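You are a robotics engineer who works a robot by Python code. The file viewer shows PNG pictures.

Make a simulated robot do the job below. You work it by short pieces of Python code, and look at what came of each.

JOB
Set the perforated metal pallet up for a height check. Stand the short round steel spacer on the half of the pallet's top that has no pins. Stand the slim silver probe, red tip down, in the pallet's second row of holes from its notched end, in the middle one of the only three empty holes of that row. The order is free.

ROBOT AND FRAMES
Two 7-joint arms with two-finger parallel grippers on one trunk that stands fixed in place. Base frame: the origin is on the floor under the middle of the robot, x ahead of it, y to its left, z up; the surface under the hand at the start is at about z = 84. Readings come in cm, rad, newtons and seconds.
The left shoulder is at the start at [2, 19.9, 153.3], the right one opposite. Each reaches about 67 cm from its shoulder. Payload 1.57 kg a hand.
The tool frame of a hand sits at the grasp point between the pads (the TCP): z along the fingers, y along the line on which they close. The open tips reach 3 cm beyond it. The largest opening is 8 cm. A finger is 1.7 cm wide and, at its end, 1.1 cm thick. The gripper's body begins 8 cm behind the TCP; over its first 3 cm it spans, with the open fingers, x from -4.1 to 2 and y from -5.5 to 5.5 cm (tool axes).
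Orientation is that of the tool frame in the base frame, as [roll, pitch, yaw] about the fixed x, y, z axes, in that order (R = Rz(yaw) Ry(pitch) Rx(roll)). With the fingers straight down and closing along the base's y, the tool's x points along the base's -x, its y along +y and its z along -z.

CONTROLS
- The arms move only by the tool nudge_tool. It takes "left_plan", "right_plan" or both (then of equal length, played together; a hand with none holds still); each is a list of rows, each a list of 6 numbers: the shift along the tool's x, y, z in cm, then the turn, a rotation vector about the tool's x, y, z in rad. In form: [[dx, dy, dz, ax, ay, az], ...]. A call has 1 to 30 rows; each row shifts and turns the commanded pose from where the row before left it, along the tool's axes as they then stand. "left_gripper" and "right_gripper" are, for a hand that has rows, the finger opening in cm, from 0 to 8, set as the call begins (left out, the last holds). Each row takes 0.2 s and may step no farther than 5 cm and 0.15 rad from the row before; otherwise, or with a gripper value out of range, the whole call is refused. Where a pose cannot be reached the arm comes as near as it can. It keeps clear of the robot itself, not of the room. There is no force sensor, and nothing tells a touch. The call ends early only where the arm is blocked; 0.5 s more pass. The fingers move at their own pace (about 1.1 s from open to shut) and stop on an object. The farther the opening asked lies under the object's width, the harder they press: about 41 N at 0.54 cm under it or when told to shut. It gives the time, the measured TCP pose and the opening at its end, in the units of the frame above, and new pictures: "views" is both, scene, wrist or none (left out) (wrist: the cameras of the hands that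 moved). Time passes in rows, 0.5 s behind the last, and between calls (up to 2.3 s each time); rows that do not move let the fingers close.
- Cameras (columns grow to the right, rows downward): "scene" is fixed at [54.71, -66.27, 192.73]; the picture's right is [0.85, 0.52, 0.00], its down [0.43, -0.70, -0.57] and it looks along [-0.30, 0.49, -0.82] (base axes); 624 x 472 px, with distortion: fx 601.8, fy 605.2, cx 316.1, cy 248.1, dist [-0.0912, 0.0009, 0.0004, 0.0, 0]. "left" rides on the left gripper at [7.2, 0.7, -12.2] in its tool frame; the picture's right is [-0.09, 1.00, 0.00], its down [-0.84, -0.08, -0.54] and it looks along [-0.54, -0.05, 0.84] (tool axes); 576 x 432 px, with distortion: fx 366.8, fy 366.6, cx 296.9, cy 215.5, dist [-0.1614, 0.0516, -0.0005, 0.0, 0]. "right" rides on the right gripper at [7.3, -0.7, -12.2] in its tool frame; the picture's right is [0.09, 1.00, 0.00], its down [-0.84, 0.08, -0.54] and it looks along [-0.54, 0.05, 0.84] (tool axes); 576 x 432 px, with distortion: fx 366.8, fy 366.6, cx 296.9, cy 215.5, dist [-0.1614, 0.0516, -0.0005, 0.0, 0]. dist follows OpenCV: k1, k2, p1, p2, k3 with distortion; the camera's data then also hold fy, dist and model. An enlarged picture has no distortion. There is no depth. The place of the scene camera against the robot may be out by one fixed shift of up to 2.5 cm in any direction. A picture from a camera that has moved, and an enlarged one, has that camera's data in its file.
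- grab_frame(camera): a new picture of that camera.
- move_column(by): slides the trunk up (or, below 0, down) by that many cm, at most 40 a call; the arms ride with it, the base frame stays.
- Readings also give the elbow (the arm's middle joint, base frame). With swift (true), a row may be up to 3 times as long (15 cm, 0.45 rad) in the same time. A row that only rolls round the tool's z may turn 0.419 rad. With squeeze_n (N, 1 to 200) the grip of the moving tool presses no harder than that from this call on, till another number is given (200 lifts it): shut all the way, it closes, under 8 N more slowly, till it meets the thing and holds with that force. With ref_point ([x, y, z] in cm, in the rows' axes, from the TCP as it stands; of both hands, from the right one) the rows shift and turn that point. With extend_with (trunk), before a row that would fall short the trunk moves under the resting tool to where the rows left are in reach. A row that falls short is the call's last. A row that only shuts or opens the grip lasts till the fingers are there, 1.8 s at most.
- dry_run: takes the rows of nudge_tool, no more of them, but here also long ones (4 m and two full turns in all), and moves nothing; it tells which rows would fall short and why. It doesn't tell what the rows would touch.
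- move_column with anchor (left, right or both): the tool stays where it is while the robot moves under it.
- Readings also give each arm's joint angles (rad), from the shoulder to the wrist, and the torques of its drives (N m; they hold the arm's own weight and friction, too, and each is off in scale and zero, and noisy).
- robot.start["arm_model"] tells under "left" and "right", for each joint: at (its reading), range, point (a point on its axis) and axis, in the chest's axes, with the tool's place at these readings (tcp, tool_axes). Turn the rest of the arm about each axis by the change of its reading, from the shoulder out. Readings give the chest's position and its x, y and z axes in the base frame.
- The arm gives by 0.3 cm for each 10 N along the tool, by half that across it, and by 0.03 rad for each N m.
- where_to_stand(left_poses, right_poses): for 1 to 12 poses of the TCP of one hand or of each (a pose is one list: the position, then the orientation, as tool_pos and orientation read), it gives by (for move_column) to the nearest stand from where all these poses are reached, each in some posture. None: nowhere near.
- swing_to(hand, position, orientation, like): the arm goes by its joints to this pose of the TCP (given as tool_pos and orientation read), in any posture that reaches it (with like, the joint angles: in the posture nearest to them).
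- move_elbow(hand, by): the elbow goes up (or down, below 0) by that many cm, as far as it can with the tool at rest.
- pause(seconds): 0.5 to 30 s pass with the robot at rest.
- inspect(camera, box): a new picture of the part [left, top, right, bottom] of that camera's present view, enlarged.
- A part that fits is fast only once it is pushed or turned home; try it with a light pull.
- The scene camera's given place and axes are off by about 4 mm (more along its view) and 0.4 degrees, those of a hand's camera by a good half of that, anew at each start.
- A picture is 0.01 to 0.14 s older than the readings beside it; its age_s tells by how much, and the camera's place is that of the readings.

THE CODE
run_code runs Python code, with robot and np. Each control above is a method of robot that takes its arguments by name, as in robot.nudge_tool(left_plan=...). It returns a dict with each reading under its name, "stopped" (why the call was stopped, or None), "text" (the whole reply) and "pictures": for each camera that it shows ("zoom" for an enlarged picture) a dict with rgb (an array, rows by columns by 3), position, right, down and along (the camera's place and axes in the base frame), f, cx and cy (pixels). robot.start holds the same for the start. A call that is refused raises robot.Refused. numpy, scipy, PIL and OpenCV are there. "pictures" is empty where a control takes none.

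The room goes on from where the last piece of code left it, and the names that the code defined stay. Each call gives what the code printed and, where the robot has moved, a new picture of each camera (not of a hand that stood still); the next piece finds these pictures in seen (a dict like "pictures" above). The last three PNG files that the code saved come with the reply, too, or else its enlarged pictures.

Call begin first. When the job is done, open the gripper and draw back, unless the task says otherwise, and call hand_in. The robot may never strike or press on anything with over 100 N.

Request:
begin()

```text
The code runs in /workdir/runs/start0.
clock: 0.0
left_tool_pos: [31.27, 27.36, 116.95]
left_orientation: [3.141, 0.0, -3.141]
left_finger_gap: 8.01
left_joint angles: [0.464, 0.869, -0.681, 1.73, 0.948, -1.581, 0.55]
left_joint torques: [6.58, 3.36, 3.79, 1.97, 0.02, -0.04, 0.0]
left_elbow: [11.25, 37.1, 139.06]
right_tool_pos: [25.36, -27.19, 117.44]
right_orientation: [-3.141, -0.001, -3.14]
right_finger_gap: 7.99
right_joint angles: [0.012, 0.714, -0.187, 2.046, 0.728, -1.82, 0.452]
right_joint torques: [4.07, 4.84, 3.11, 3.44, 0.03, -0.06, 0.01]
right_elbow: [4.77, -35.29, 134.83]
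trunk travel left (down, up): [-90.8, 33.2]
chest position: [0.02, 0.03, 153.36]
chest axes: [[1.0, 0.0, 0.0], [0.0, 1.0, 0.0], [0.0, 0.0, 1.0]]
at 0 s; pictures: scene, right, left
```

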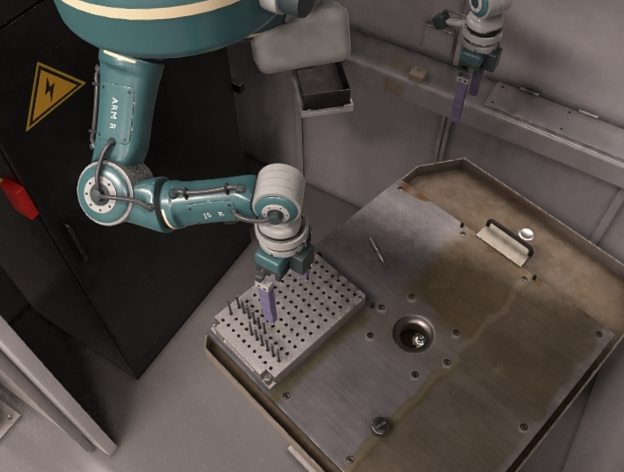

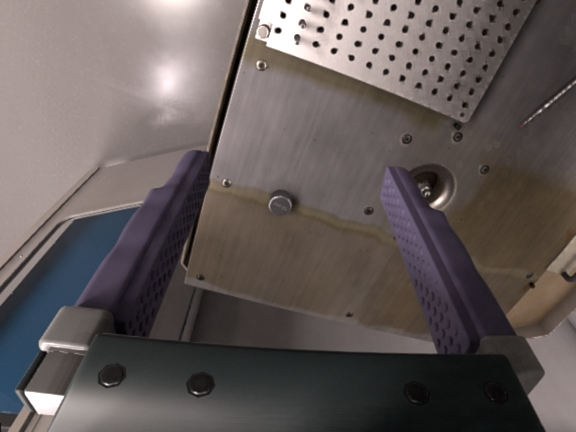

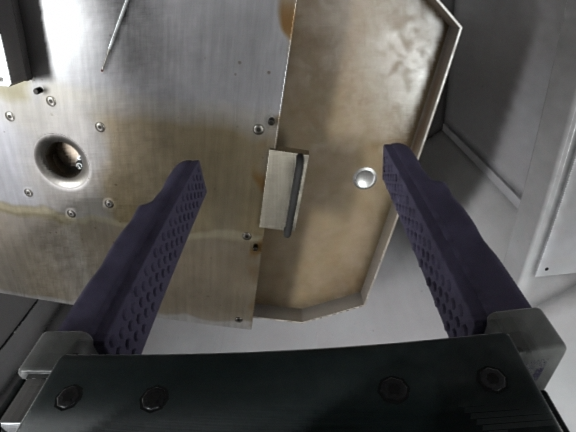

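```python
print(robot.start.keys())
print(robot.start['arm_model'])
for k,v in robot.start['pictures'].items():
    print(k,{a:b for a,b in v.items() if a!='rgb'})
r=robot.inspect(camera='scene',box=[190,230,400,400])
print(r['text'])
r=robot.inspect(camera='scene',box=[340,390,420,455])
r=robot.inspect(camera='scene',box=[335,215,415,280])
```

```text
dict_keys(['stopped', 'text', 'clock', 'left_tool_pos', 'left_orientation', 'left_finger_gap', 'left_joint angles', 'left_joint torques', 'left_elbow', 'right_tool_pos', 'right_orientation', 'right_finger_gap', 'right_joint angles', 'right_joint torques', 'right_elbow', 'trunk travel left (down, up)', 'chest position', 'chest axes', 'pictures', 'arm_model'])
{'left': {'at': [0.46443, 0.869, -0.68085, 1.73014, 0.94859, -1.58179, 0.54995], 'range': [[-1.15192, 2.96706], [-0.40143, 2.56563], [-2.56563, 2.56563], [0.03491, 2.51327], [-2.86234, 2.86234], [-2.00713, 2.00713], [-3.00197, 3.00197]], 'point': [[2.0, 13.78, 0.0], [2.0, 19.89, 0.0], [4.08, 25.37, -4.14], [11.3, 37.1, -14.02], [18.45, 35.21, -15.47], [31.25, 27.37, -15.31], [31.25, 27.37, -20.81]], 'axis': [[0.0, -1.0, 0.0], [0.8941, 0.0, 0.4479], [-0.2892, -0.7637, 0.5772], [-0.297, -0.5016, -0.8125], [-0.8526, 0.5224, -0.0109], [-0.5225, -0.8527, 0.0], [0.0001, 0.0, 1.0]], 'slides': [False, False, False, False, False, False, False], 'tcp': [31.25, 27.37, -36.31], 'tool_axes': [[-1.0, -0.0002, 0.0001], [-0.0002, 1.0, 0.0], [-0.0001, 0.0, -1.0]]}, 'right': {'at': [0.01169, 0.71401, -0.18727, 2.04465, 0.72833, -1.82055, 0.45169], 'range': [[-1.15192, 2.96706], [-0.40143, 2.56563], [-2.56563, 2.56563], [0.03491, 2.51327], [-2.86234, 2.86234], [-2.00713, 2.00713], [-3.00197, 3.00197]], 'point': [[2.0, -13.78, 0.0], [2.0, -19.89, 0.0], [2.06, -24.59, -5.42], [4.79, -35.19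, -18.37], [12.14, -33.55, -18.52], [25.23, -27.18, -14.81], [25.23, -27.19, -20.31]], 'axis': [[0.0, -1.0, 0.0], [-0.9999, 0.0, -0.0117], [0.0089, -0.6548, -0.7557], [0.1786, -0.7426, 0.6455], [0.8714, 0.424, 0.2467], [0.4374, -0.8993, 0.0007], [-0.0001, -0.0008, -1.0]], 'slides': [False, False, False, False, False, False, False], 'tcp': [25.23, -27.2, -35.81], 'tool_axes': [[-1.0, -0.001, 0.0001], [-0.001, 1.0, -0.0008], [-0.0001, -0.0008, -1.0]]}}
scene {'position': array([ 54.71, -66.27, 192.73]), 'right': array([0.8528, 0.5223, 0.    ]), 'down': array([ 0.4276, -0.6982, -0.5741]), 'along': array([-0.2998,  0.4896, -0.8188]), 'f': 601.8, 'cx': 316.1, 'cy': 248.1, 'fy': 605.2, 'dist': array([-0.0912,  0.0009,  0.0004,  0.    ,  0.    ]), 'model': 'radial', 'age_s': 0.096}
right {'position': array([ 18.02, -27.89, 129.57]), 'right': array([-9.300e-02,  9.957e-01,  2.000e-04]), 'down': array([0.8369, 0.0781, 0.5418]), 'along': array([ 0.5394,  0.0506, -0.8406]), 'f': 366.8, 'cx': 296.9, 'cy': 215.5, 'fy': 366.6, 'dist': array([-0.1614,  0.0516, -0.0005,  0.    ,  0.    ]), 'model': 'radial', 'age_s': 0.089}
left {'position': array([ 23.84,  28.11, 129.14]), 'right': array([9.180e-02, 9.958e-01, 5.000e-04]), 'down': array([ 0.8368, -0.0774,  0.542 ]), 'along': array([ 0.5398, -0.0493, -0.8403]), 'f': 366.8, 'cx': 296.9, 'cy': 215.5, 'fy': 366.6, 'dist': array([-0.1614,  0.0516, -0.0005,  0.    ,  0.    ]), 'model': 'radial', 'age_s': 0.108}
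2.76 times; it has an f, cx and cy of its own
at 0 s; pictures: 002_zoom.png, 003_zoom.png, 004_zoom.png
```

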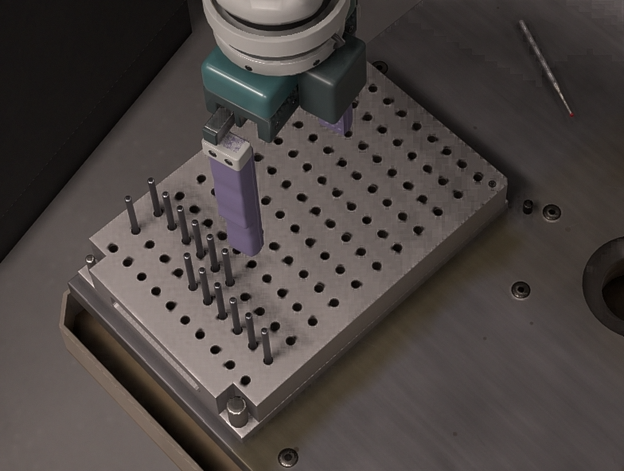

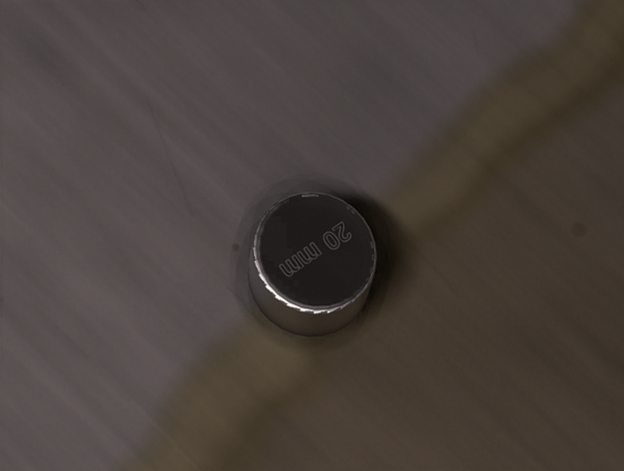

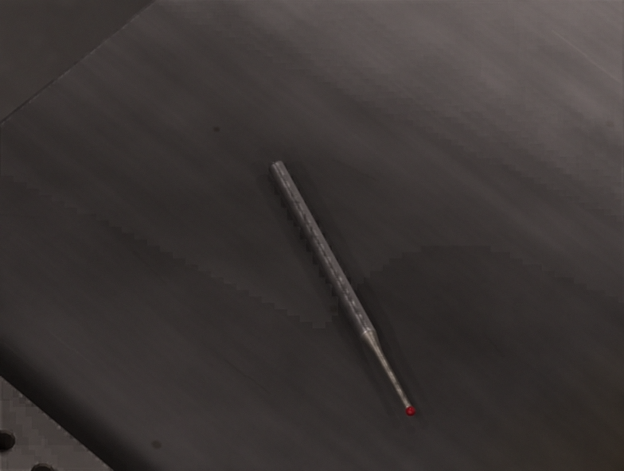

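```python
import cv2
from scipy.spatial.transform import Rotation as Rot
from PIL import Image, ImageDraw
np.set_printoptions(precision=3,suppress=True,linewidth=160)
def KD(p):
    K=np.array([[p['f'],0,p['cx']],[0,p.get('fy',p['f']),p['cy']],[0,0,1.]])
    d=np.array(p['dist'],float) if 'dist' in p and p['dist'] is not None else np.zeros(5)
    return K,d
def RC(p):
    M=np.array([p['right'],p['down'],p['along']],float).T
    u,s,vt=np.linalg.svd(M); return u@vt
def ray(p,uv):
    K,d=KD(p)
    x=cv2.undistortPointsIter(np.array(uv,float).reshape(1,1,2),K,d,None,None,(cv2.TERM_CRITERIA_COUNT|cv2.TERM_CRITERIA_EPS,50,1e-10)).ravel()
    v=RC(p)@np.array([x[0],x[1],1.]); return np.array(p['position'],float),v/np.linalg.norm(v)
def onz(p,uv,z):
    o,v=ray(p,uv); return o+v*(z-o[2])/v[2]
def proj(p,X):
    K,d=KD(p)
    X=np.array(X,float).reshape(-1,3)
    c=(X-np.array(p['position']))@RC(p)
    return cv2.projectPoints(c,np.zeros(3),np.zeros(3),K,d)[0].reshape(-1,2).squeeze()
def tri(*obs):
    A=np.zeros((3,3));b=np.zeros(3);rs=[]
    for p,uv in obs:
        o,v=ray(p,uv);M=np.eye(3)-np.outer(v,v);A+=M;b+=M@o;rs.append((o,M))
    X=np.linalg.solve(A,b)
    return X,[round(float(np.linalg.norm(M@(X-o))),3) for o,M in rs]
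S=robot.start['pictures']
print('tip',tri((S['right'],(521,126)),(S['left'],(102,70))))
print('tip',tri((S['right'],(521,126)),(S['scene'],(385,263))))
print('tip',tri((S['left'],(102,70)),(S['scene'],(385,263))))
print('spacer top',tri((S['right'],(280,205)),(S['scene'],(380.5,425))))
for uv in [(370,238),(385,263)]: print(onz(S['scene'],uv,84))
for uv in [(214,318),(267,378),(366,295),(318,252)]: print(onz(S['scene'],uv,87))
print('corner',tri((S['right'],(467,121)),(S['scene'],(366,295))))
print('screw',tri((S['right'],(484,169)),(S['left'],(100,127))))
print('screw',tri((S['right'],(457,137)),(S['left'],(51,101))))
print('screw',tri((S['right'],(407,139)),(S['left'],(10,117))))
```

```text
tip (array([29.664,  3.579, 84.272]), [0.324, 0.324])
tip (array([29.844,  2.953, 84.802]), [0.216, 0.216])
tip (array([29.523,  3.371, 83.7  ]), [0.119, 0.119])
spacer top (array([ 45.849, -28.156,  83.284]), [0.46, 0.46])
[23.734  7.374 84.   ]
[29.708  3.211 84.   ]
[  7.48  -28.088  87.   ]
[ 23.58  -33.042  87.   ]
[30.723 -7.634 87.   ]
[16.868 -3.699 87.   ]
corner (array([30.129, -5.371, 84.543]), [0.788, 0.788])
screw (array([36.703,  0.622, 84.019]), [0.219, 0.219])
screw (array([32.414, -4.962, 84.11 ]), [0.311, 0.311])
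screw (array([ 33.515, -11.824,  84.307]), [0.235, 0.235])
at 0 s; pictures: none, as the robot has not moved
```

```python
for z in [0,40,84,100,120,140,153]: print(z,proj(S['scene'],[0,0,z]))
im=Image.fromarray(S['scene']['rgb']).resize((1248,944),Image.LANCZOS)
a=np.array(im).astype(float)/255
Image.fromarray((a**0.6*255).astype(np.uint8)).save('scene_big.png')
r=robot.inspect(camera='right',box=[240,0,540,130])
Image.fromarray(r['pictures']['zoom']['rgb']).save('z1.png')
print({a:b for a,b in r['pictures']['zoom'].items() if a!='rgb'})
```

```text
0 [281.145 367.676]
40 [274.464 310.718]
84 [263.57  216.332]
100 [258.145 168.614]
120 [249.716  93.428]
140 [238.788  -6.122]
153 [229.924 -88.936]
{'position': array([ 18.02, -27.89, 129.57]), 'right': array([-0.093,  0.996,  0.   ]), 'down': array([0.837, 0.078, 0.542]), 'along': array([ 0.539,  0.051, -0.841]), 'f': 634.4, 'cx': 104.4, 'cy': 441.8, 'age_s': 0.089}
at 0 s; pictures: scene_big.png, z1.png
```

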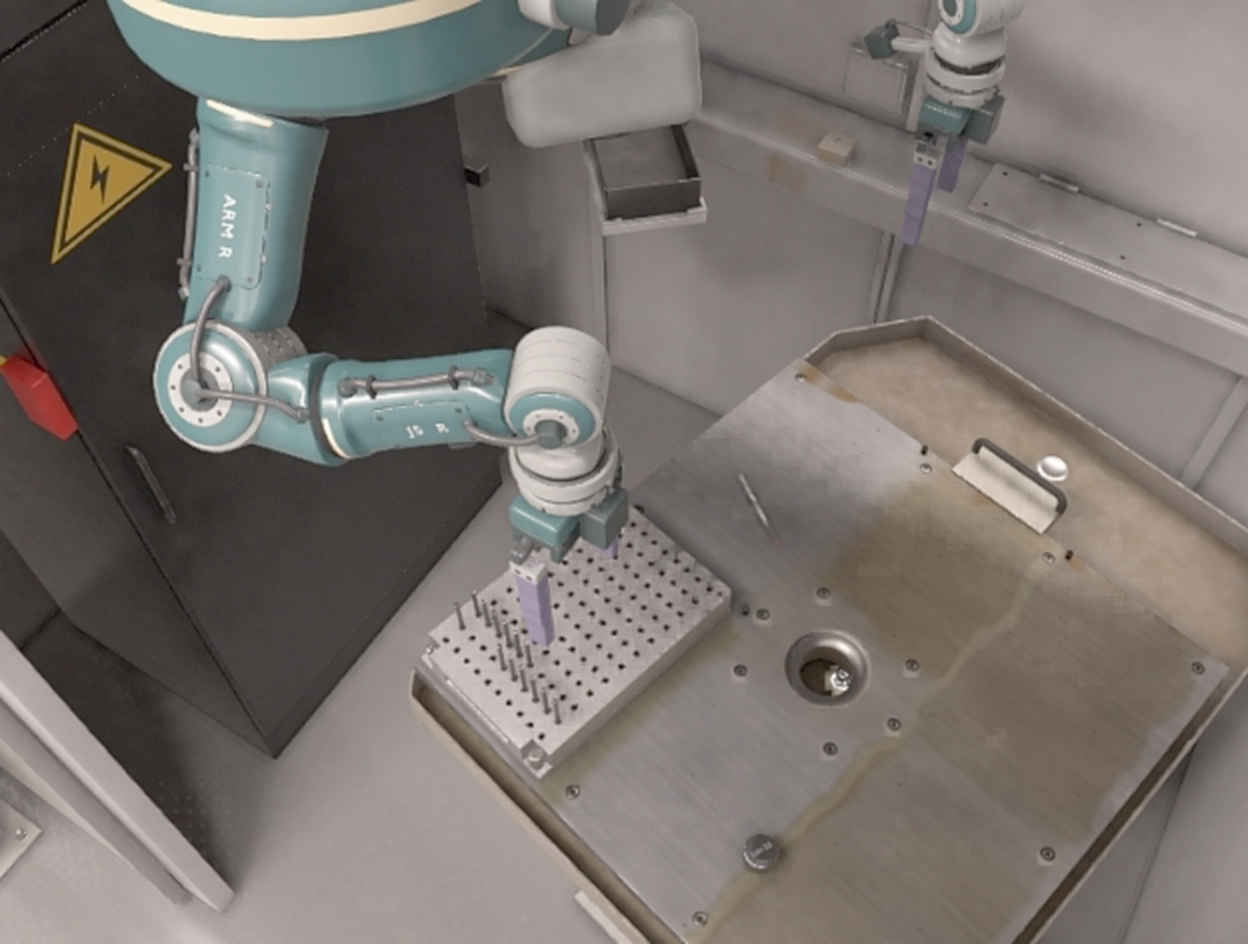

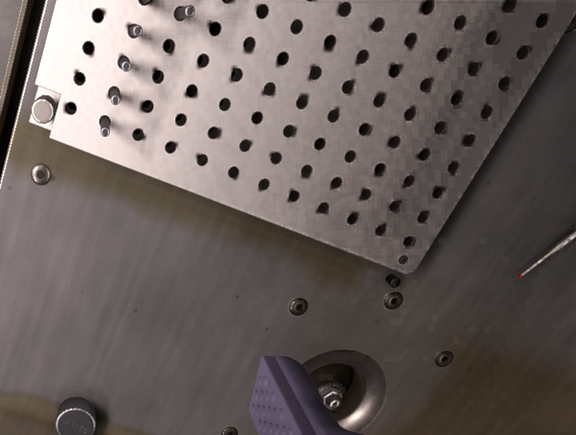

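```python
from scipy.spatial.transform import Slerp
state={}
def upd(r):
    for k,v in r.items():
        if k not in('pictures','text','arm_model'): state[k]=v
    return r
upd(robot.start)
def pose(h):
    return np.array(state[h+'_tool_pos'],float),Rot.from_euler('xyz',state[h+'_orientation']).as_matrix()
def rows_to(p0,R0,p1,R1,sc=3.0,sr=0.1,n=None):
    rv=Rot.from_matrix(R0.T@R1).as_rotvec()
    if n is None: n=max(1,int(np.ceil(max(np.linalg.norm(p1-p0)/sc,np.linalg.norm(rv)/sr))))
    rows=[];R=R0.copy()
    for i in range(n):
        d=R.T@((p1-p0)/n)
        rows.append([float(x) for x in list(d)+list(rv/n)])
        R=R@Rot.from_rotvec(rv/n).as_matrix()
    return rows
def show(h):
    p,R=pose(h)
    print(h,'pos',p,'ori',np.array(state[h+'_orientation']),'gap',state[h+'_finger_gap'],'q',np.array(state[h+'_joint angles']),'elbow',state[h+'_elbow'],'chest z',state['chest position'][2])
def move(h,p1,R1=None,grip=None,sc=3.0,sr=0.1,views=None,quiet=False,**kw):
    p0,R0=pose(h)
    if R1 is None:R1=R0
    rows=rows_to(p0,R0,np.array(p1,float),R1,sc,sr)
    for i in range(0,len(rows),30):
        a={h+'_plan':rows[i:i+30]}
        if grip is not None:a[h+'_gripper']=grip
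        if views and i+30>=len(rows):a['views']=views
        r=upd(robot.nudge_tool(**a,**kw))
        if r['stopped']:
            print('STOPPED',r['stopped'],r['text']);break
    if not quiet:
        show(h); p,R=pose(h); print('  err',p-np.array(p1),np.degrees(Rot.from_matrix(R@R1.T).as_rotvec()))
    return r
def dry(h,p1,R1=None,p0=None,R0=None):
    if p0 is None:p0,R0=pose(h)
    if R1 is None:R1=R0
    rows=rows_to(p0,R0,np.array(p1,float),R1,5,0.15)
    if len(rows)>30: rows=rows_to(p0,R0,np.array(p1,float),R1,n=30)
    r=robot.dry_run(**{h+'_plan':rows});print(r['text']);return r
def mkR(z,x):
    z=np.array(z,float);z/=np.linalg.norm(z);x=np.array(x,float);x=x-z*(x@z);x/=np.linalg.norm(x)
    return np.array([x,np.cross(z,x),z]).T
def eul(R): return [float(a) for a in Rot.from_matrix(R).as_euler('xyz')]
def P6(p,R): return [float(a) for a in p]+eul(R)
Rdown=mkR([0,0,-1],[-1,0,0])
Rv=mkR([-0.45,0,-0.9],[-1,0,0])
r=dry('right',[16,-22,106],Rv)
r=dry('left',[26,7,100],Rdown)
```

```text
every row is in reach
every row is in reach
at 0 s; pictures: scene
```

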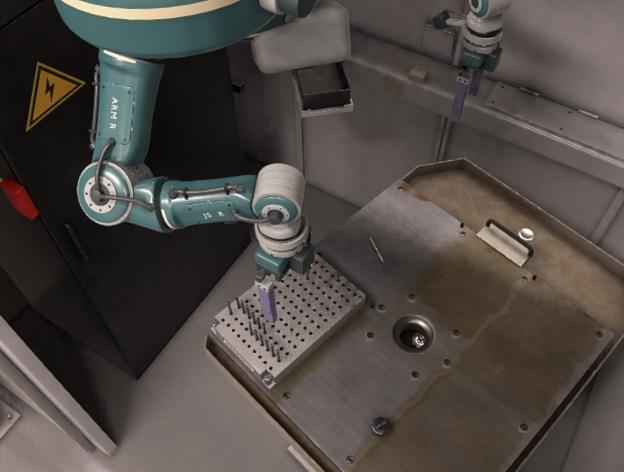

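```python
r=move('right',[14,-24,106],Rv,views='wrist')
V1=r['pictures']['right']
print({a:b for a,b in V1.items() if a!='rgb'})
```

```text
right pos [ 13.97 -24.09 105.92] ori [ 3.14  -0.463 -3.14 ] gap 7.99 q [-0.023  0.571 -0.489  1.604  0.696 -1.744  0.431] elbow [3.65, -31.72, 132.39] chest z 153.33
  err [-0.03 -0.09 -0.08] [ 0.082 -0.037  0.05 ]
{'position': array([ 12.81, -24.75, 120.18]), 'right': array([-0.083,  0.996,  0.043]), 'down': array([0.991, 0.077, 0.109]), 'along': array([ 0.106,  0.052, -0.993]), 'f': 366.8, 'cx': 296.9, 'cy': 215.5, 'fy': 366.6, 'dist': array([-0.161,  0.052, -0.001,  0.   ,  0.   ]), 'model': 'radial', 'age_s': 0.11}
at 2 s; pictures: scene, right
```

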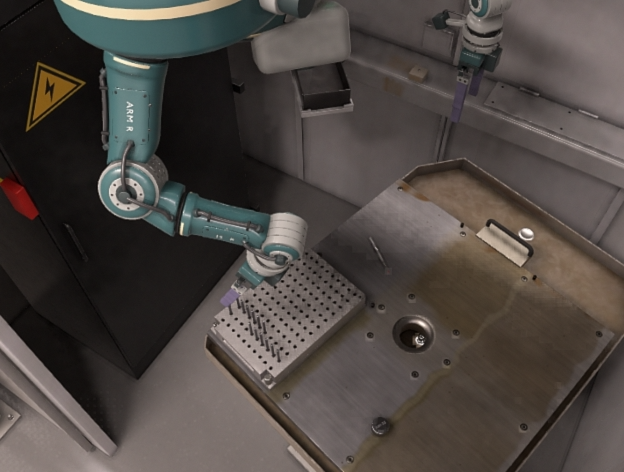

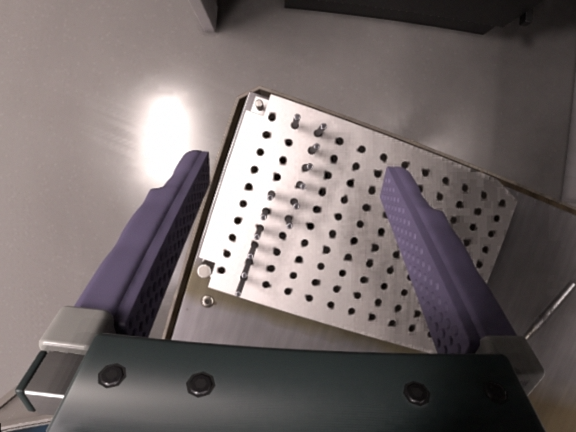

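```python
def zoom(cam,box,name=None,scale=2,gamma=1.0):
    r=robot.inspect(camera=cam,box=[int(b) for b in box]);p=r['pictures']['zoom']
    if name: save(p,name,scale,gamma)
    return p
def save(p,name,scale=2,gamma=1.0,marks=None):
    a=(np.array(p['rgb']).astype(float)/255)**gamma
    im=Image.fromarray((a*255).astype(np.uint8));im=im.resize((int(im.width*scale),int(im.height*scale)),Image.BICUBIC)
    if marks is not None:
        d=ImageDraw.Draw(im)
        for m in np.array(marks).reshape(-1,2):
            x,y=(m+0.5)*scale-0.5
            d.line([x-4,y,x+4,y],fill=(0,255,0));d.line([x,y-4,x,y+4],fill=(0,255,0))
    im.save(name)
Z1=zoom('right',[140,80,440,305],'z1.png')
Z2=zoom('right',[220,90,360,195],'z2.png')
ZS=zoom('scene',[200,280,320,390],'z3.png',gamma=0.7)
```

```text
at 2 s; pictures: z1.png, z2.png, z3.png
```

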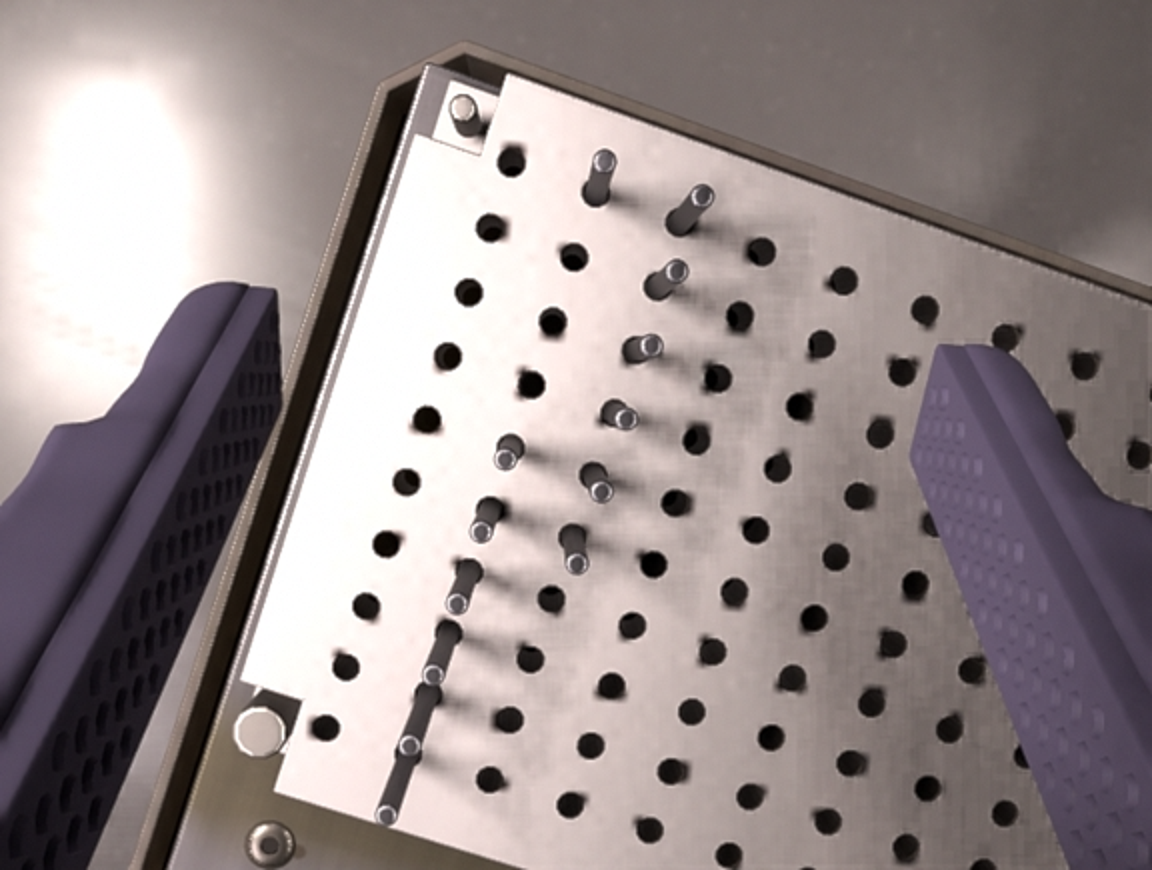

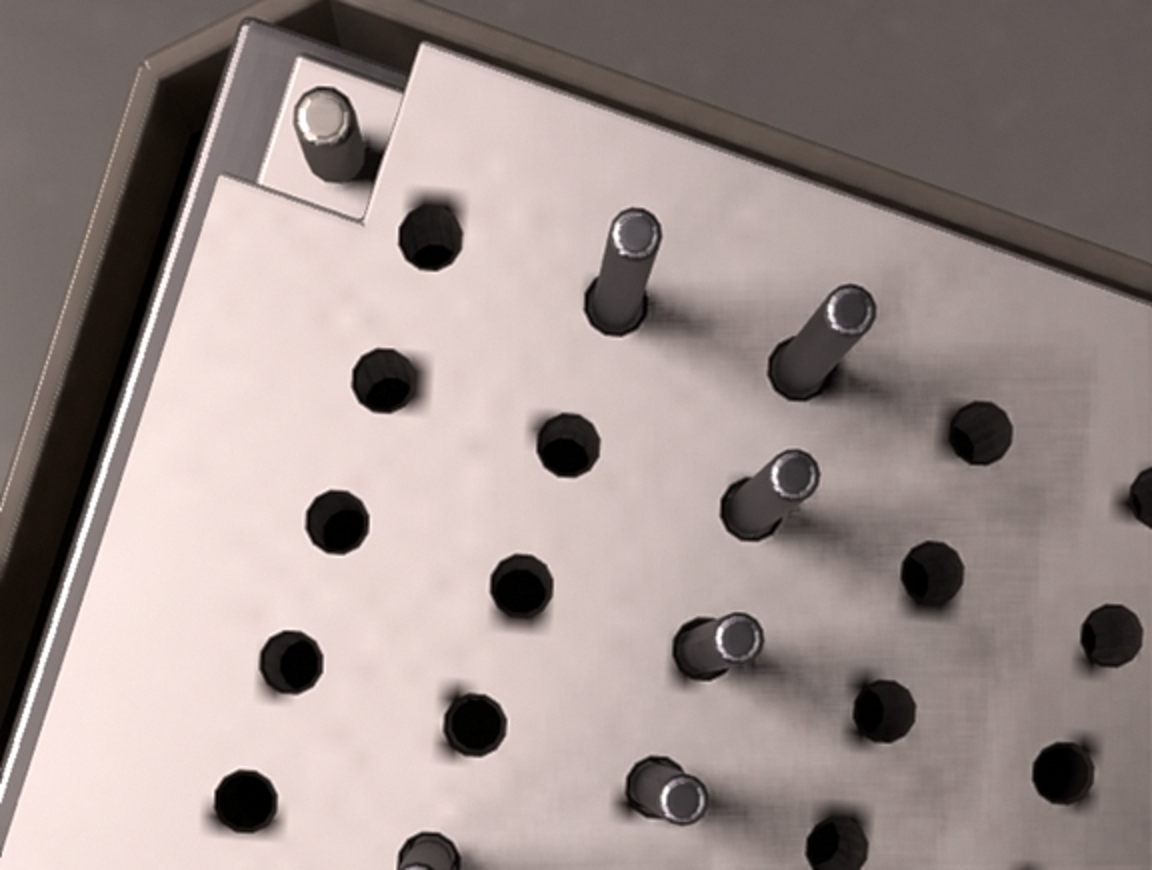

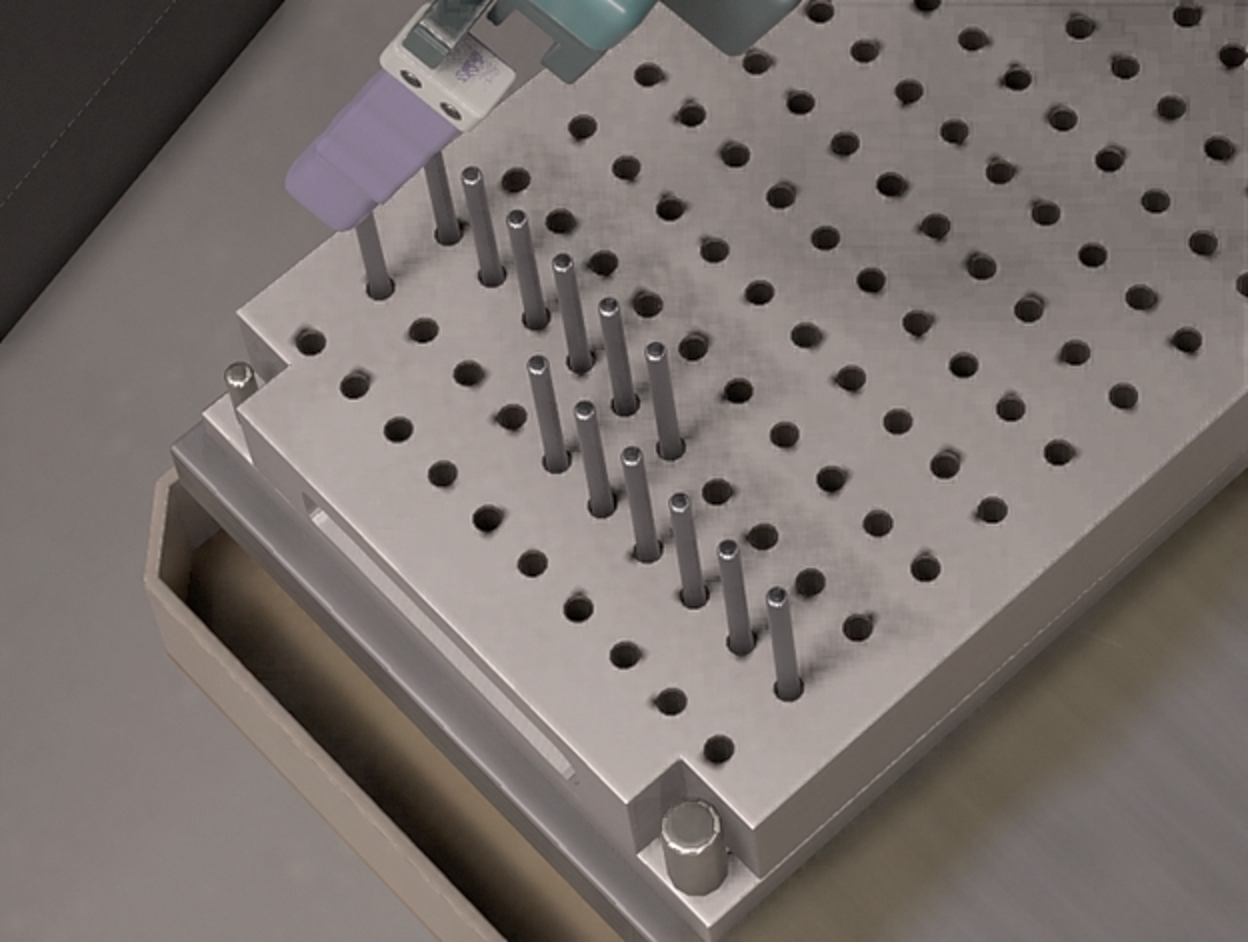

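```python
def u2(uv,s=2): return (np.array(uv,float)+0.5)/s-0.5
for a,b in [((511,161),(310,341)),((324,727),(718,748)),((552,322),(468,373)),((761,251),(515,179)),((570,804),(925,568))]:
    print(tri((Z1,u2(a)),(ZS,u2(b))))
views=[('right',Z1,pose('right')),('right',Z2,pose('right'))]
Ra=mkR([-0.35,0.35,-0.9],[-1,0,0])
r=dry('right',[14,-29,101],Ra)
Rb=mkR([-0.3,-0.4,-0.9],[-1,0,0])
r=dry('right',[14,-20,101],Rb)
```

```text
(array([  7.208, -26.032,  82.677]), [0.228, 0.228])
(array([ 22.454, -30.082,  84.74 ]), [0.169, 0.169])
(array([ 11.259, -24.708,  82.887]), [0.002, 0.002])
(array([  8.608, -19.017,  81.456]), [0.134, 0.134])
(array([ 24.06 , -23.558,  84.551]), [0.421, 0.421])
every row is in reach
every row is in reach
at 2 s; pictures: scene
```

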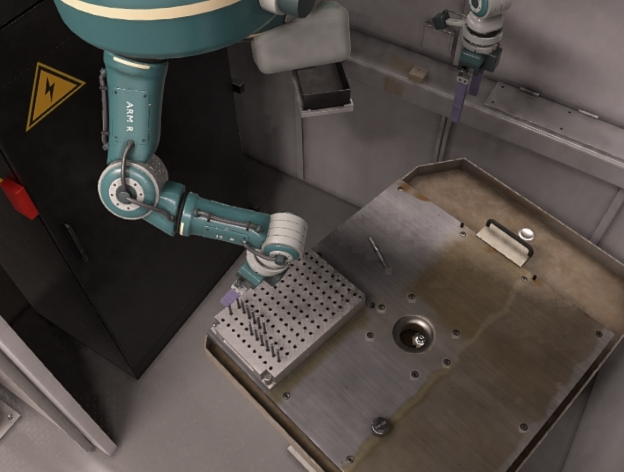

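```python
r=move('right',[13,-31,103],Ra,views='wrist')
Z3=zoom('right',[140,60,440,285],'z1.png');views.append(('right',Z3,pose('right')))
r=move('right',[14,-19,103],Rb,views='wrist')
Z4=zoom('right',[140,60,440,285],'z2.png');views.append(('right',Z4,pose('right')))
```

```text
right pos [ 13.03 -31.02 103.1 ] ori [ 2.752 -0.325 -3.015] gap 7.99 q [-0.119  0.717 -0.248  1.215  1.11  -1.424 -0.244] elbow [2.49, -35.02, 134.74] chest z 153.33
  err [ 0.03 -0.02  0.1 ] [-0.155  0.085 -0.183]
right pos [ 13.84 -18.87 102.96] ori [-2.704 -0.271  3.02 ] gap 7.99 q [ 0.019  0.253 -0.773  1.464  0.103 -1.805  0.792] elbow [4.31, -24.17, 129.69] chest z 153.33
  err [-0.16  0.13 -0.04] [-0.135  0.102  0.126]
at 5 s; pictures: scene, right, z1.png, z2.png
```

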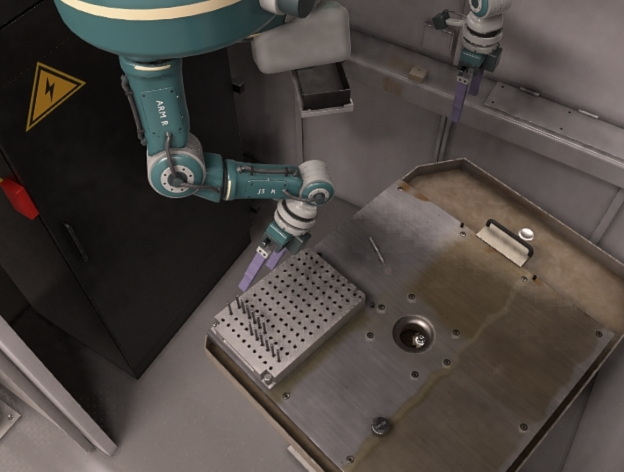

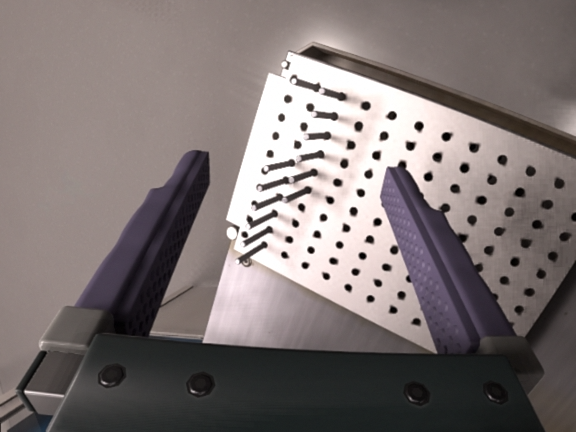

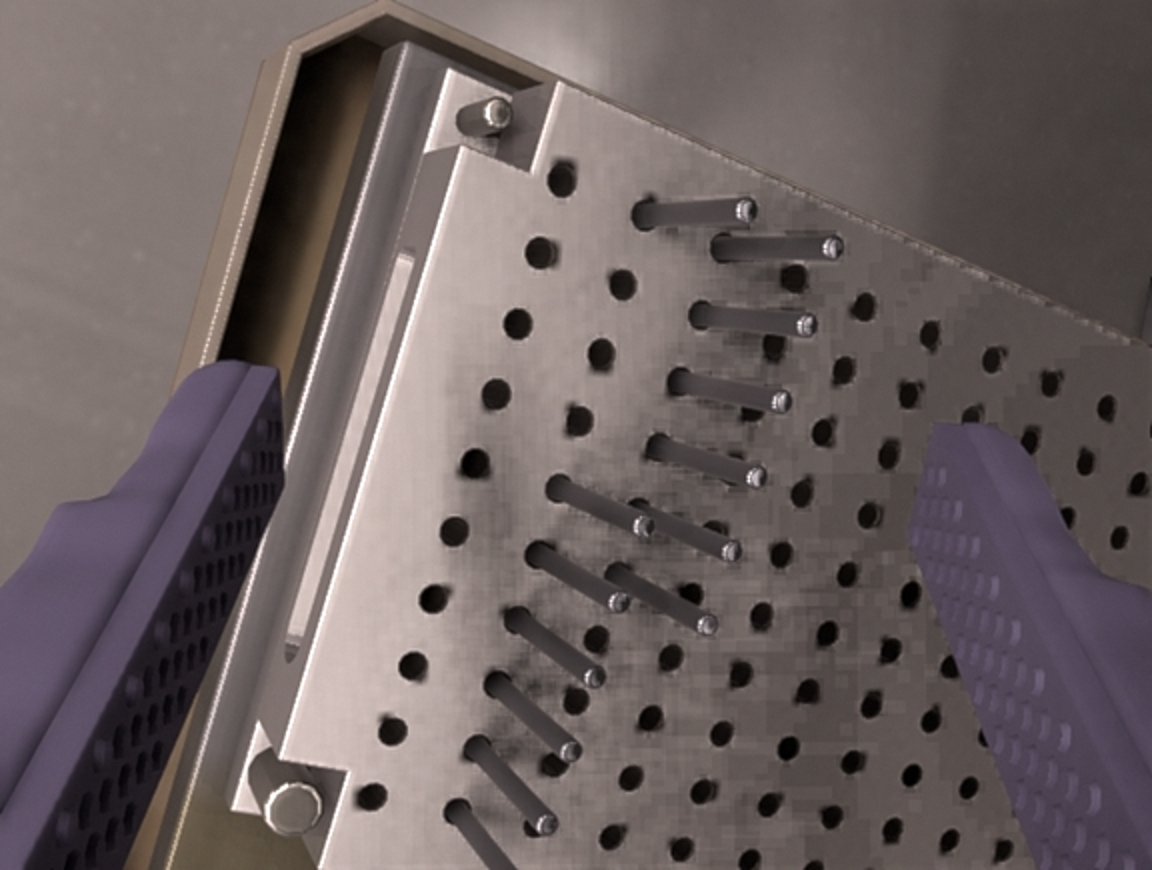

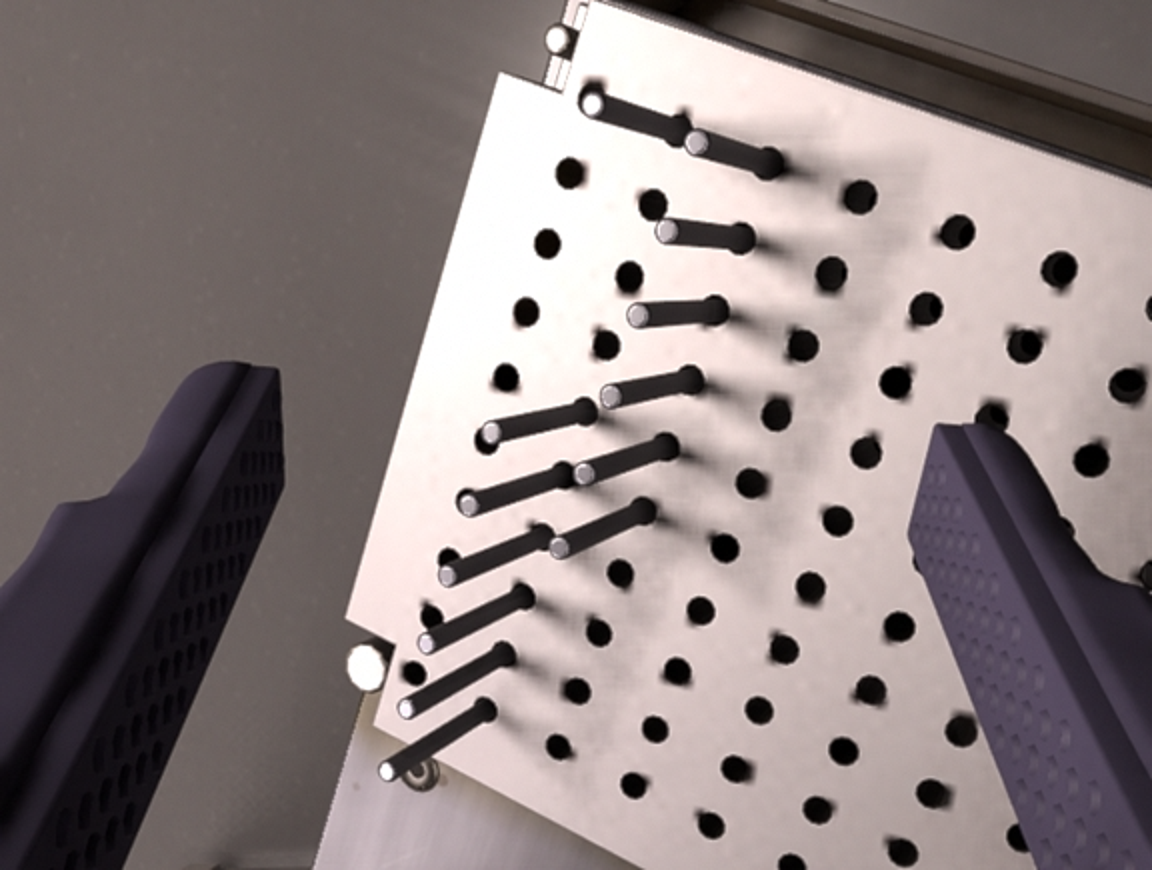

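```python
H={(0,1):[(491,228),(540,252),(569,173)],(0,2):[(468,292),(517,323),(547,243)],(0,9):[(324,727),(371,796),(413,673)],
(1,1):[(573,256),(622,284),(652,204)],(1,2):[(552,322),(600,354),(629,276)],(1,3):[(531,384),(579,421),(606,344)],
(3,0):[(761,251),(793,278),(860,196)],(3,9):[(570,804),(613,837),(633,785)],(4,0):[(843,280),(863,306),(957,231)],(5,0):[(924,310),(930,335),(1059,269)],(5,8):[(770,737),(789,748),(843,751)]}
for k,v in H.items(): print(k,*tri((Z1,u2(v[0])),(Z3,u2(v[1])),(Z4,u2(v[2]))))
T={(1,0):[(604,161),(746,210),(592,103)],(2,0):[(702,195),(833,246),(696,142)],(2,1):[(676,271),(807,324),(666,230)],(2,2):[(650,346),(781,400),(637,314)],(2,3):[(625,418),(756,476),(610,395)],(1,4):[(506,458),(644,524),(491,432)]}
for k,v in T.items(): print('top',k,*tri((Z1,u2(v[0])),(Z3,u2(v[1])),(Z4,u2(v[2]))))
```

```text
(0, 1) [  9.436 -26.39   87.831] [0.08, 0.04, 0.049]
(0, 2) [ 10.968 -26.805  87.814] [0.063, 0.032, 0.035]
(0, 9) [ 21.72  -29.535  87.894] [0.048, 0.025, 0.028]
(1, 1) [  9.93  -24.396  87.826] [0.078, 0.04, 0.042]
(1, 2) [ 11.498 -24.773  87.799] [0.069, 0.04, 0.033]
(1, 3) [ 13.014 -25.159  87.823] [0.072, 0.042, 0.034]
(3, 0) [  9.417 -19.946  87.719] [0.101, 0.055, 0.051]
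(3, 9) [ 23.224 -23.392  87.927] [0.052, 0.029, 0.025]
(4, 0) [  9.922 -17.909  87.737] [0.099, 0.051, 0.057]
(5, 0) [ 10.465 -15.864  87.777] [0.085, 0.044, 0.046]
(5, 8) [ 21.188 -18.582  87.892] [0.056, 0.03, 0.032]
top (1, 0) [  8.401 -23.986  92.459] [0.073, 0.043, 0.036]
top (2, 0) [  8.902 -21.948  92.449] [0.081, 0.04, 0.06]
top (2, 1) [ 10.446 -22.337  92.451] [0.069, 0.036, 0.046]
top (2, 2) [ 11.983 -22.734  92.449] [0.06, 0.036, 0.04]
top (2, 3) [ 13.515 -23.118  92.457] [0.061, 0.033, 0.039]
top (1, 4) [ 14.539 -25.517  92.486] [0.079, 0.044, 0.057]
at 5 s; pictures: none, as the robot has not moved
```

```python
from scipy.optimize import least_squares
AM=robot.start['arm_model']
def fk(h,q,cz):
    m=AM[h];pts=np.array(m['point'],float);ax=np.array(m['axis'],float);ax/=np.linalg.norm(ax,axis=1)[:,None]
    R=np.eye(3);t=np.zeros(3);J=[]
    for i in range(7):
        J.append(R@pts[i]+t)
        Ri=Rot.from_rotvec(ax[i]*(q[i]-m['at'][i])).as_matrix()
        t=R@(pts[i]-Ri@pts[i])+t;R=R@Ri
    off=np.array([0.02,0.03,cz])
    return R@np.array(m['tcp'])+t+off,R@np.array(m['tool_axes']).T,np.array(J)+off
print(fk('right',state['right_joint angles'],153.33)[:2],pose('right'))
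def ik(h,p,R,cz,n=12,seed=0):
    rg=np.array(AM[h]['range']);mid=rg.mean(1);half=(rg[:,1]-rg[:,0])/2;rs=np.random.RandomState(seed);out=[]
    for k in range(n):
        q0=np.clip(np.array(AM[h]['at'])+rs.randn(7)*(0.7 if k else 0),rg[:,0]+.01,rg[:,1]-.01)
        def f(q):
            a,b,_=fk(h,q,cz);return np.r_[a-p,20*Rot.from_matrix(b@R.T).as_rotvec(),0.05*((q-mid)/half)**4]
        s=least_squares(f,q0,bounds=(rg[:,0],rg[:,1]),max_nfev=80)
        if np.linalg.norm(s.fun[:6])<0.05:
            out.append((round(float(np.min(half-np.abs(s.x-mid))),2),s.x))
    out.sort(key=lambda a:-a[0]);return out
print('cabinet',onz(S['scene'],(137,378),0),onz(S['scene'],(250,240),0),'frame',onz(S['scene'],(115,452),0),onz(S['scene'],(92,450),0))
hole=np.array([11.5,-24.78,87.8]);cdir=np.array([0.969,-0.247,0]);rdir=np.array([0.247,0.969,0])
for cz in [133,125,118]:
  for phi in [-30,0,30]:
    a=np.cos(np.radians(phi))*rdir+np.sin(np.radians(phi))*cdir
    R=mkR(a,[0,0,1]);p=hole-2.8*a+[0,0,5]
    o=ik('right',p,R,cz,n=5)
    print(cz,phi,[(m,q.round(2),fk('right',q,cz)[2][3].round(0)) for m,q in o[:1]])
```

```text
(array([ 13.892, -18.869, 103.133]), array([[-0.956, -0.006, -0.292],
       [ 0.114,  0.913, -0.391],
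       [ 0.269, -0.407, -0.873]])) (array([ 13.84, -18.87, 102.96]), array([[-0.956, -0.003, -0.292],
       [ 0.117,  0.913, -0.391],
       [ 0.268, -0.408, -0.873]]))
cabinet [-40.047 -29.399  -0.   ] [-40.179  38.645   0.   ] frame [-29.45  -52.794   0.   ] [-36.254 -56.408   0.   ]
133 -30 []
133 0 []
133 30 [(0.08, array([-0.31,  0.51, -0.12,  0.24, -0.48,  1.92, -2.83]), array([ -2., -31., 112.]))]
125 -30 []
125 0 [(0.15, array([-0.55,  0.78,  0.09,  1.01,  2.45, -1.85,  0.73]), array([ -5., -37., 109.]))]
125 30 [(0.36, array([-0.22,  1.22, -1.57,  1.32, -2.39, -1.65, -0.23]), array([ -0., -41., 115.]))]
118 -30 [(0.08, array([-0.15,  1.2 , -0.51,  1.22,  2.62, -1.93,  0.78]), array([  3., -42., 108.]))]
118 0 [(0.17, array([-0.82,  0.68,  0.54,  1.46,  2.42, -1.84,  1.07]), array([ -9., -36., 104.]))]
118 30 [(0.39, array([-0.3 ,  1.51, -1.55,  1.71, -2.4 , -1.62, -0.33]), array([  1., -44., 114.]))]
at 5 s; pictures: none, as the robot has not moved
```

```python
r=move('right',[30,-24,110],Rdown)
r=upd(robot.move_column(by=-14,anchor='both'));print(r['text'])
r=move('right',[40,-28,102],Rdown,views='wrist')
V2=r['pictures']['right']
r=move('left',[27,8,104],mkR([-0.3,-0.15,-0.94],[-1,0,0]),views='both')
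V3=r['pictures']['left']
```

```text
right pos [ 29.94 -24.01 110.27] ori [ 3.136 -0.003 -3.141] gap 7.99 q [ 0.209  0.51  -0.401  1.592  0.552 -1.595  0.36 ] elbow [8.75, -30.89, 132.89] chest z 153.33
  err [-0.06 -0.01  0.27] [0.32  0.172 0.033]
clock: 9.7
left_tool_pos: [31.19, 27.38, 117.05]
left_orientation: [3.141, 0.0, -3.141]
left_finger_gap: 8.01
left_joint angles: [0.737, 0.941, -0.532, 1.95, 1.23, -2.002, 0.688]
left_joint torques: [6.6, 2.48, 3.5, 1.05, -0.06, 0.09, -0.02]
left_elbow: [13.98, 38.48, 129.56]
right_tool_pos: [29.89, -23.96, 110.32]
right_orientation: [3.14, 0.0, -3.141]
right_finger_gap: 7.99
right_joint angles: [0.428, 0.705, -0.393, 1.998, 0.895, -2.012, 0.634]
right_joint torques: [5.84, 3.71, 3.43, 2.52, -0.03, 0.07, -0.03]
right_elbow: [12.25, -34.77, 123.11]
trunk travel left (down, up): [-76.8, 47.2]
chest position: [0.07, 0.07, 139.24]
chest axes: [[1.0, 0.0, 0.0], [0.0, 1.0, 0.0], [0.0, 0.0, 1.0]]
right pos [ 40.02 -28.09 101.77] ori [ 3.138 -0.001  3.14 ] gap 7.99 q [ 0.75   0.541 -0.644  1.063  0.794 -1.546  0.202] elbow [18.39, -30.9, 125.27] chest z 139.29
  err [ 0.02 -0.09 -0.23] [ 0.206  0.057 -0.091]
left pos [ 27.04   7.93 104.01] ori [-2.98  -0.3    3.091] gap 8.01 q [ 0.81   0.45  -1.134  1.595  1.239 -1.663  0.972] elbow [18.93, 28.27, 124.48] chest z 139.16
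  err [ 0.04 -0.07  0.01] [ 0.225 -0.09  -0.127]
at 13 s; pictures: scene, right, left
```

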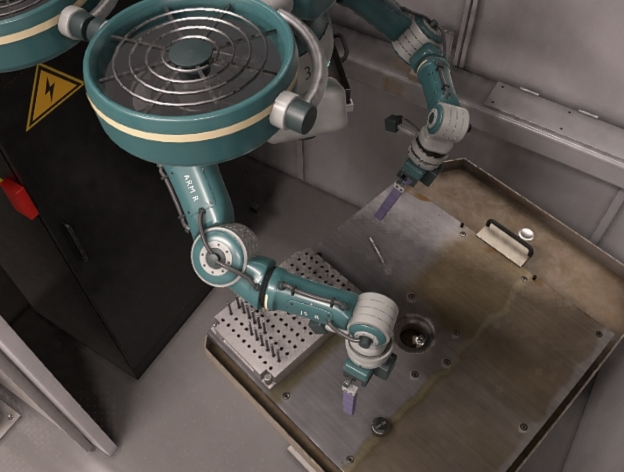

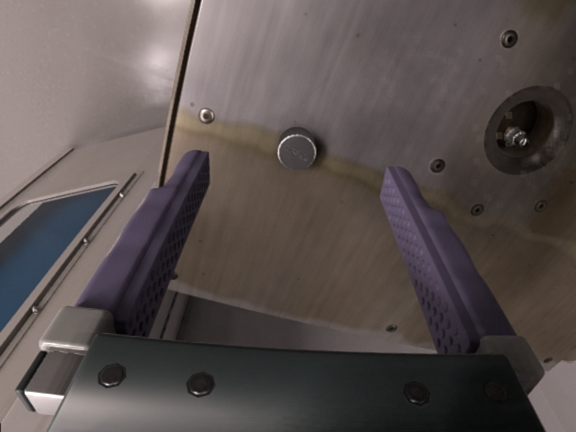

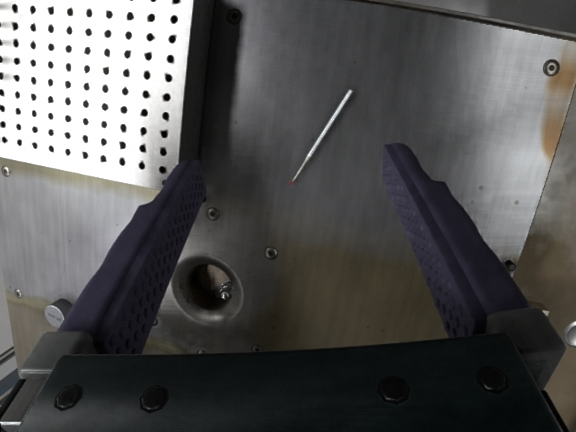

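```python
ZP1=zoom('left',[250,80,400,192],'z1.png')
ZSP=zoom('right',[250,115,346,187],'z2.png')
ZL1=zoom('left',[0,0,280,210],'z3.png')
```

```text
at 13 s; pictures: z1.png, z2.png, z3.png
```

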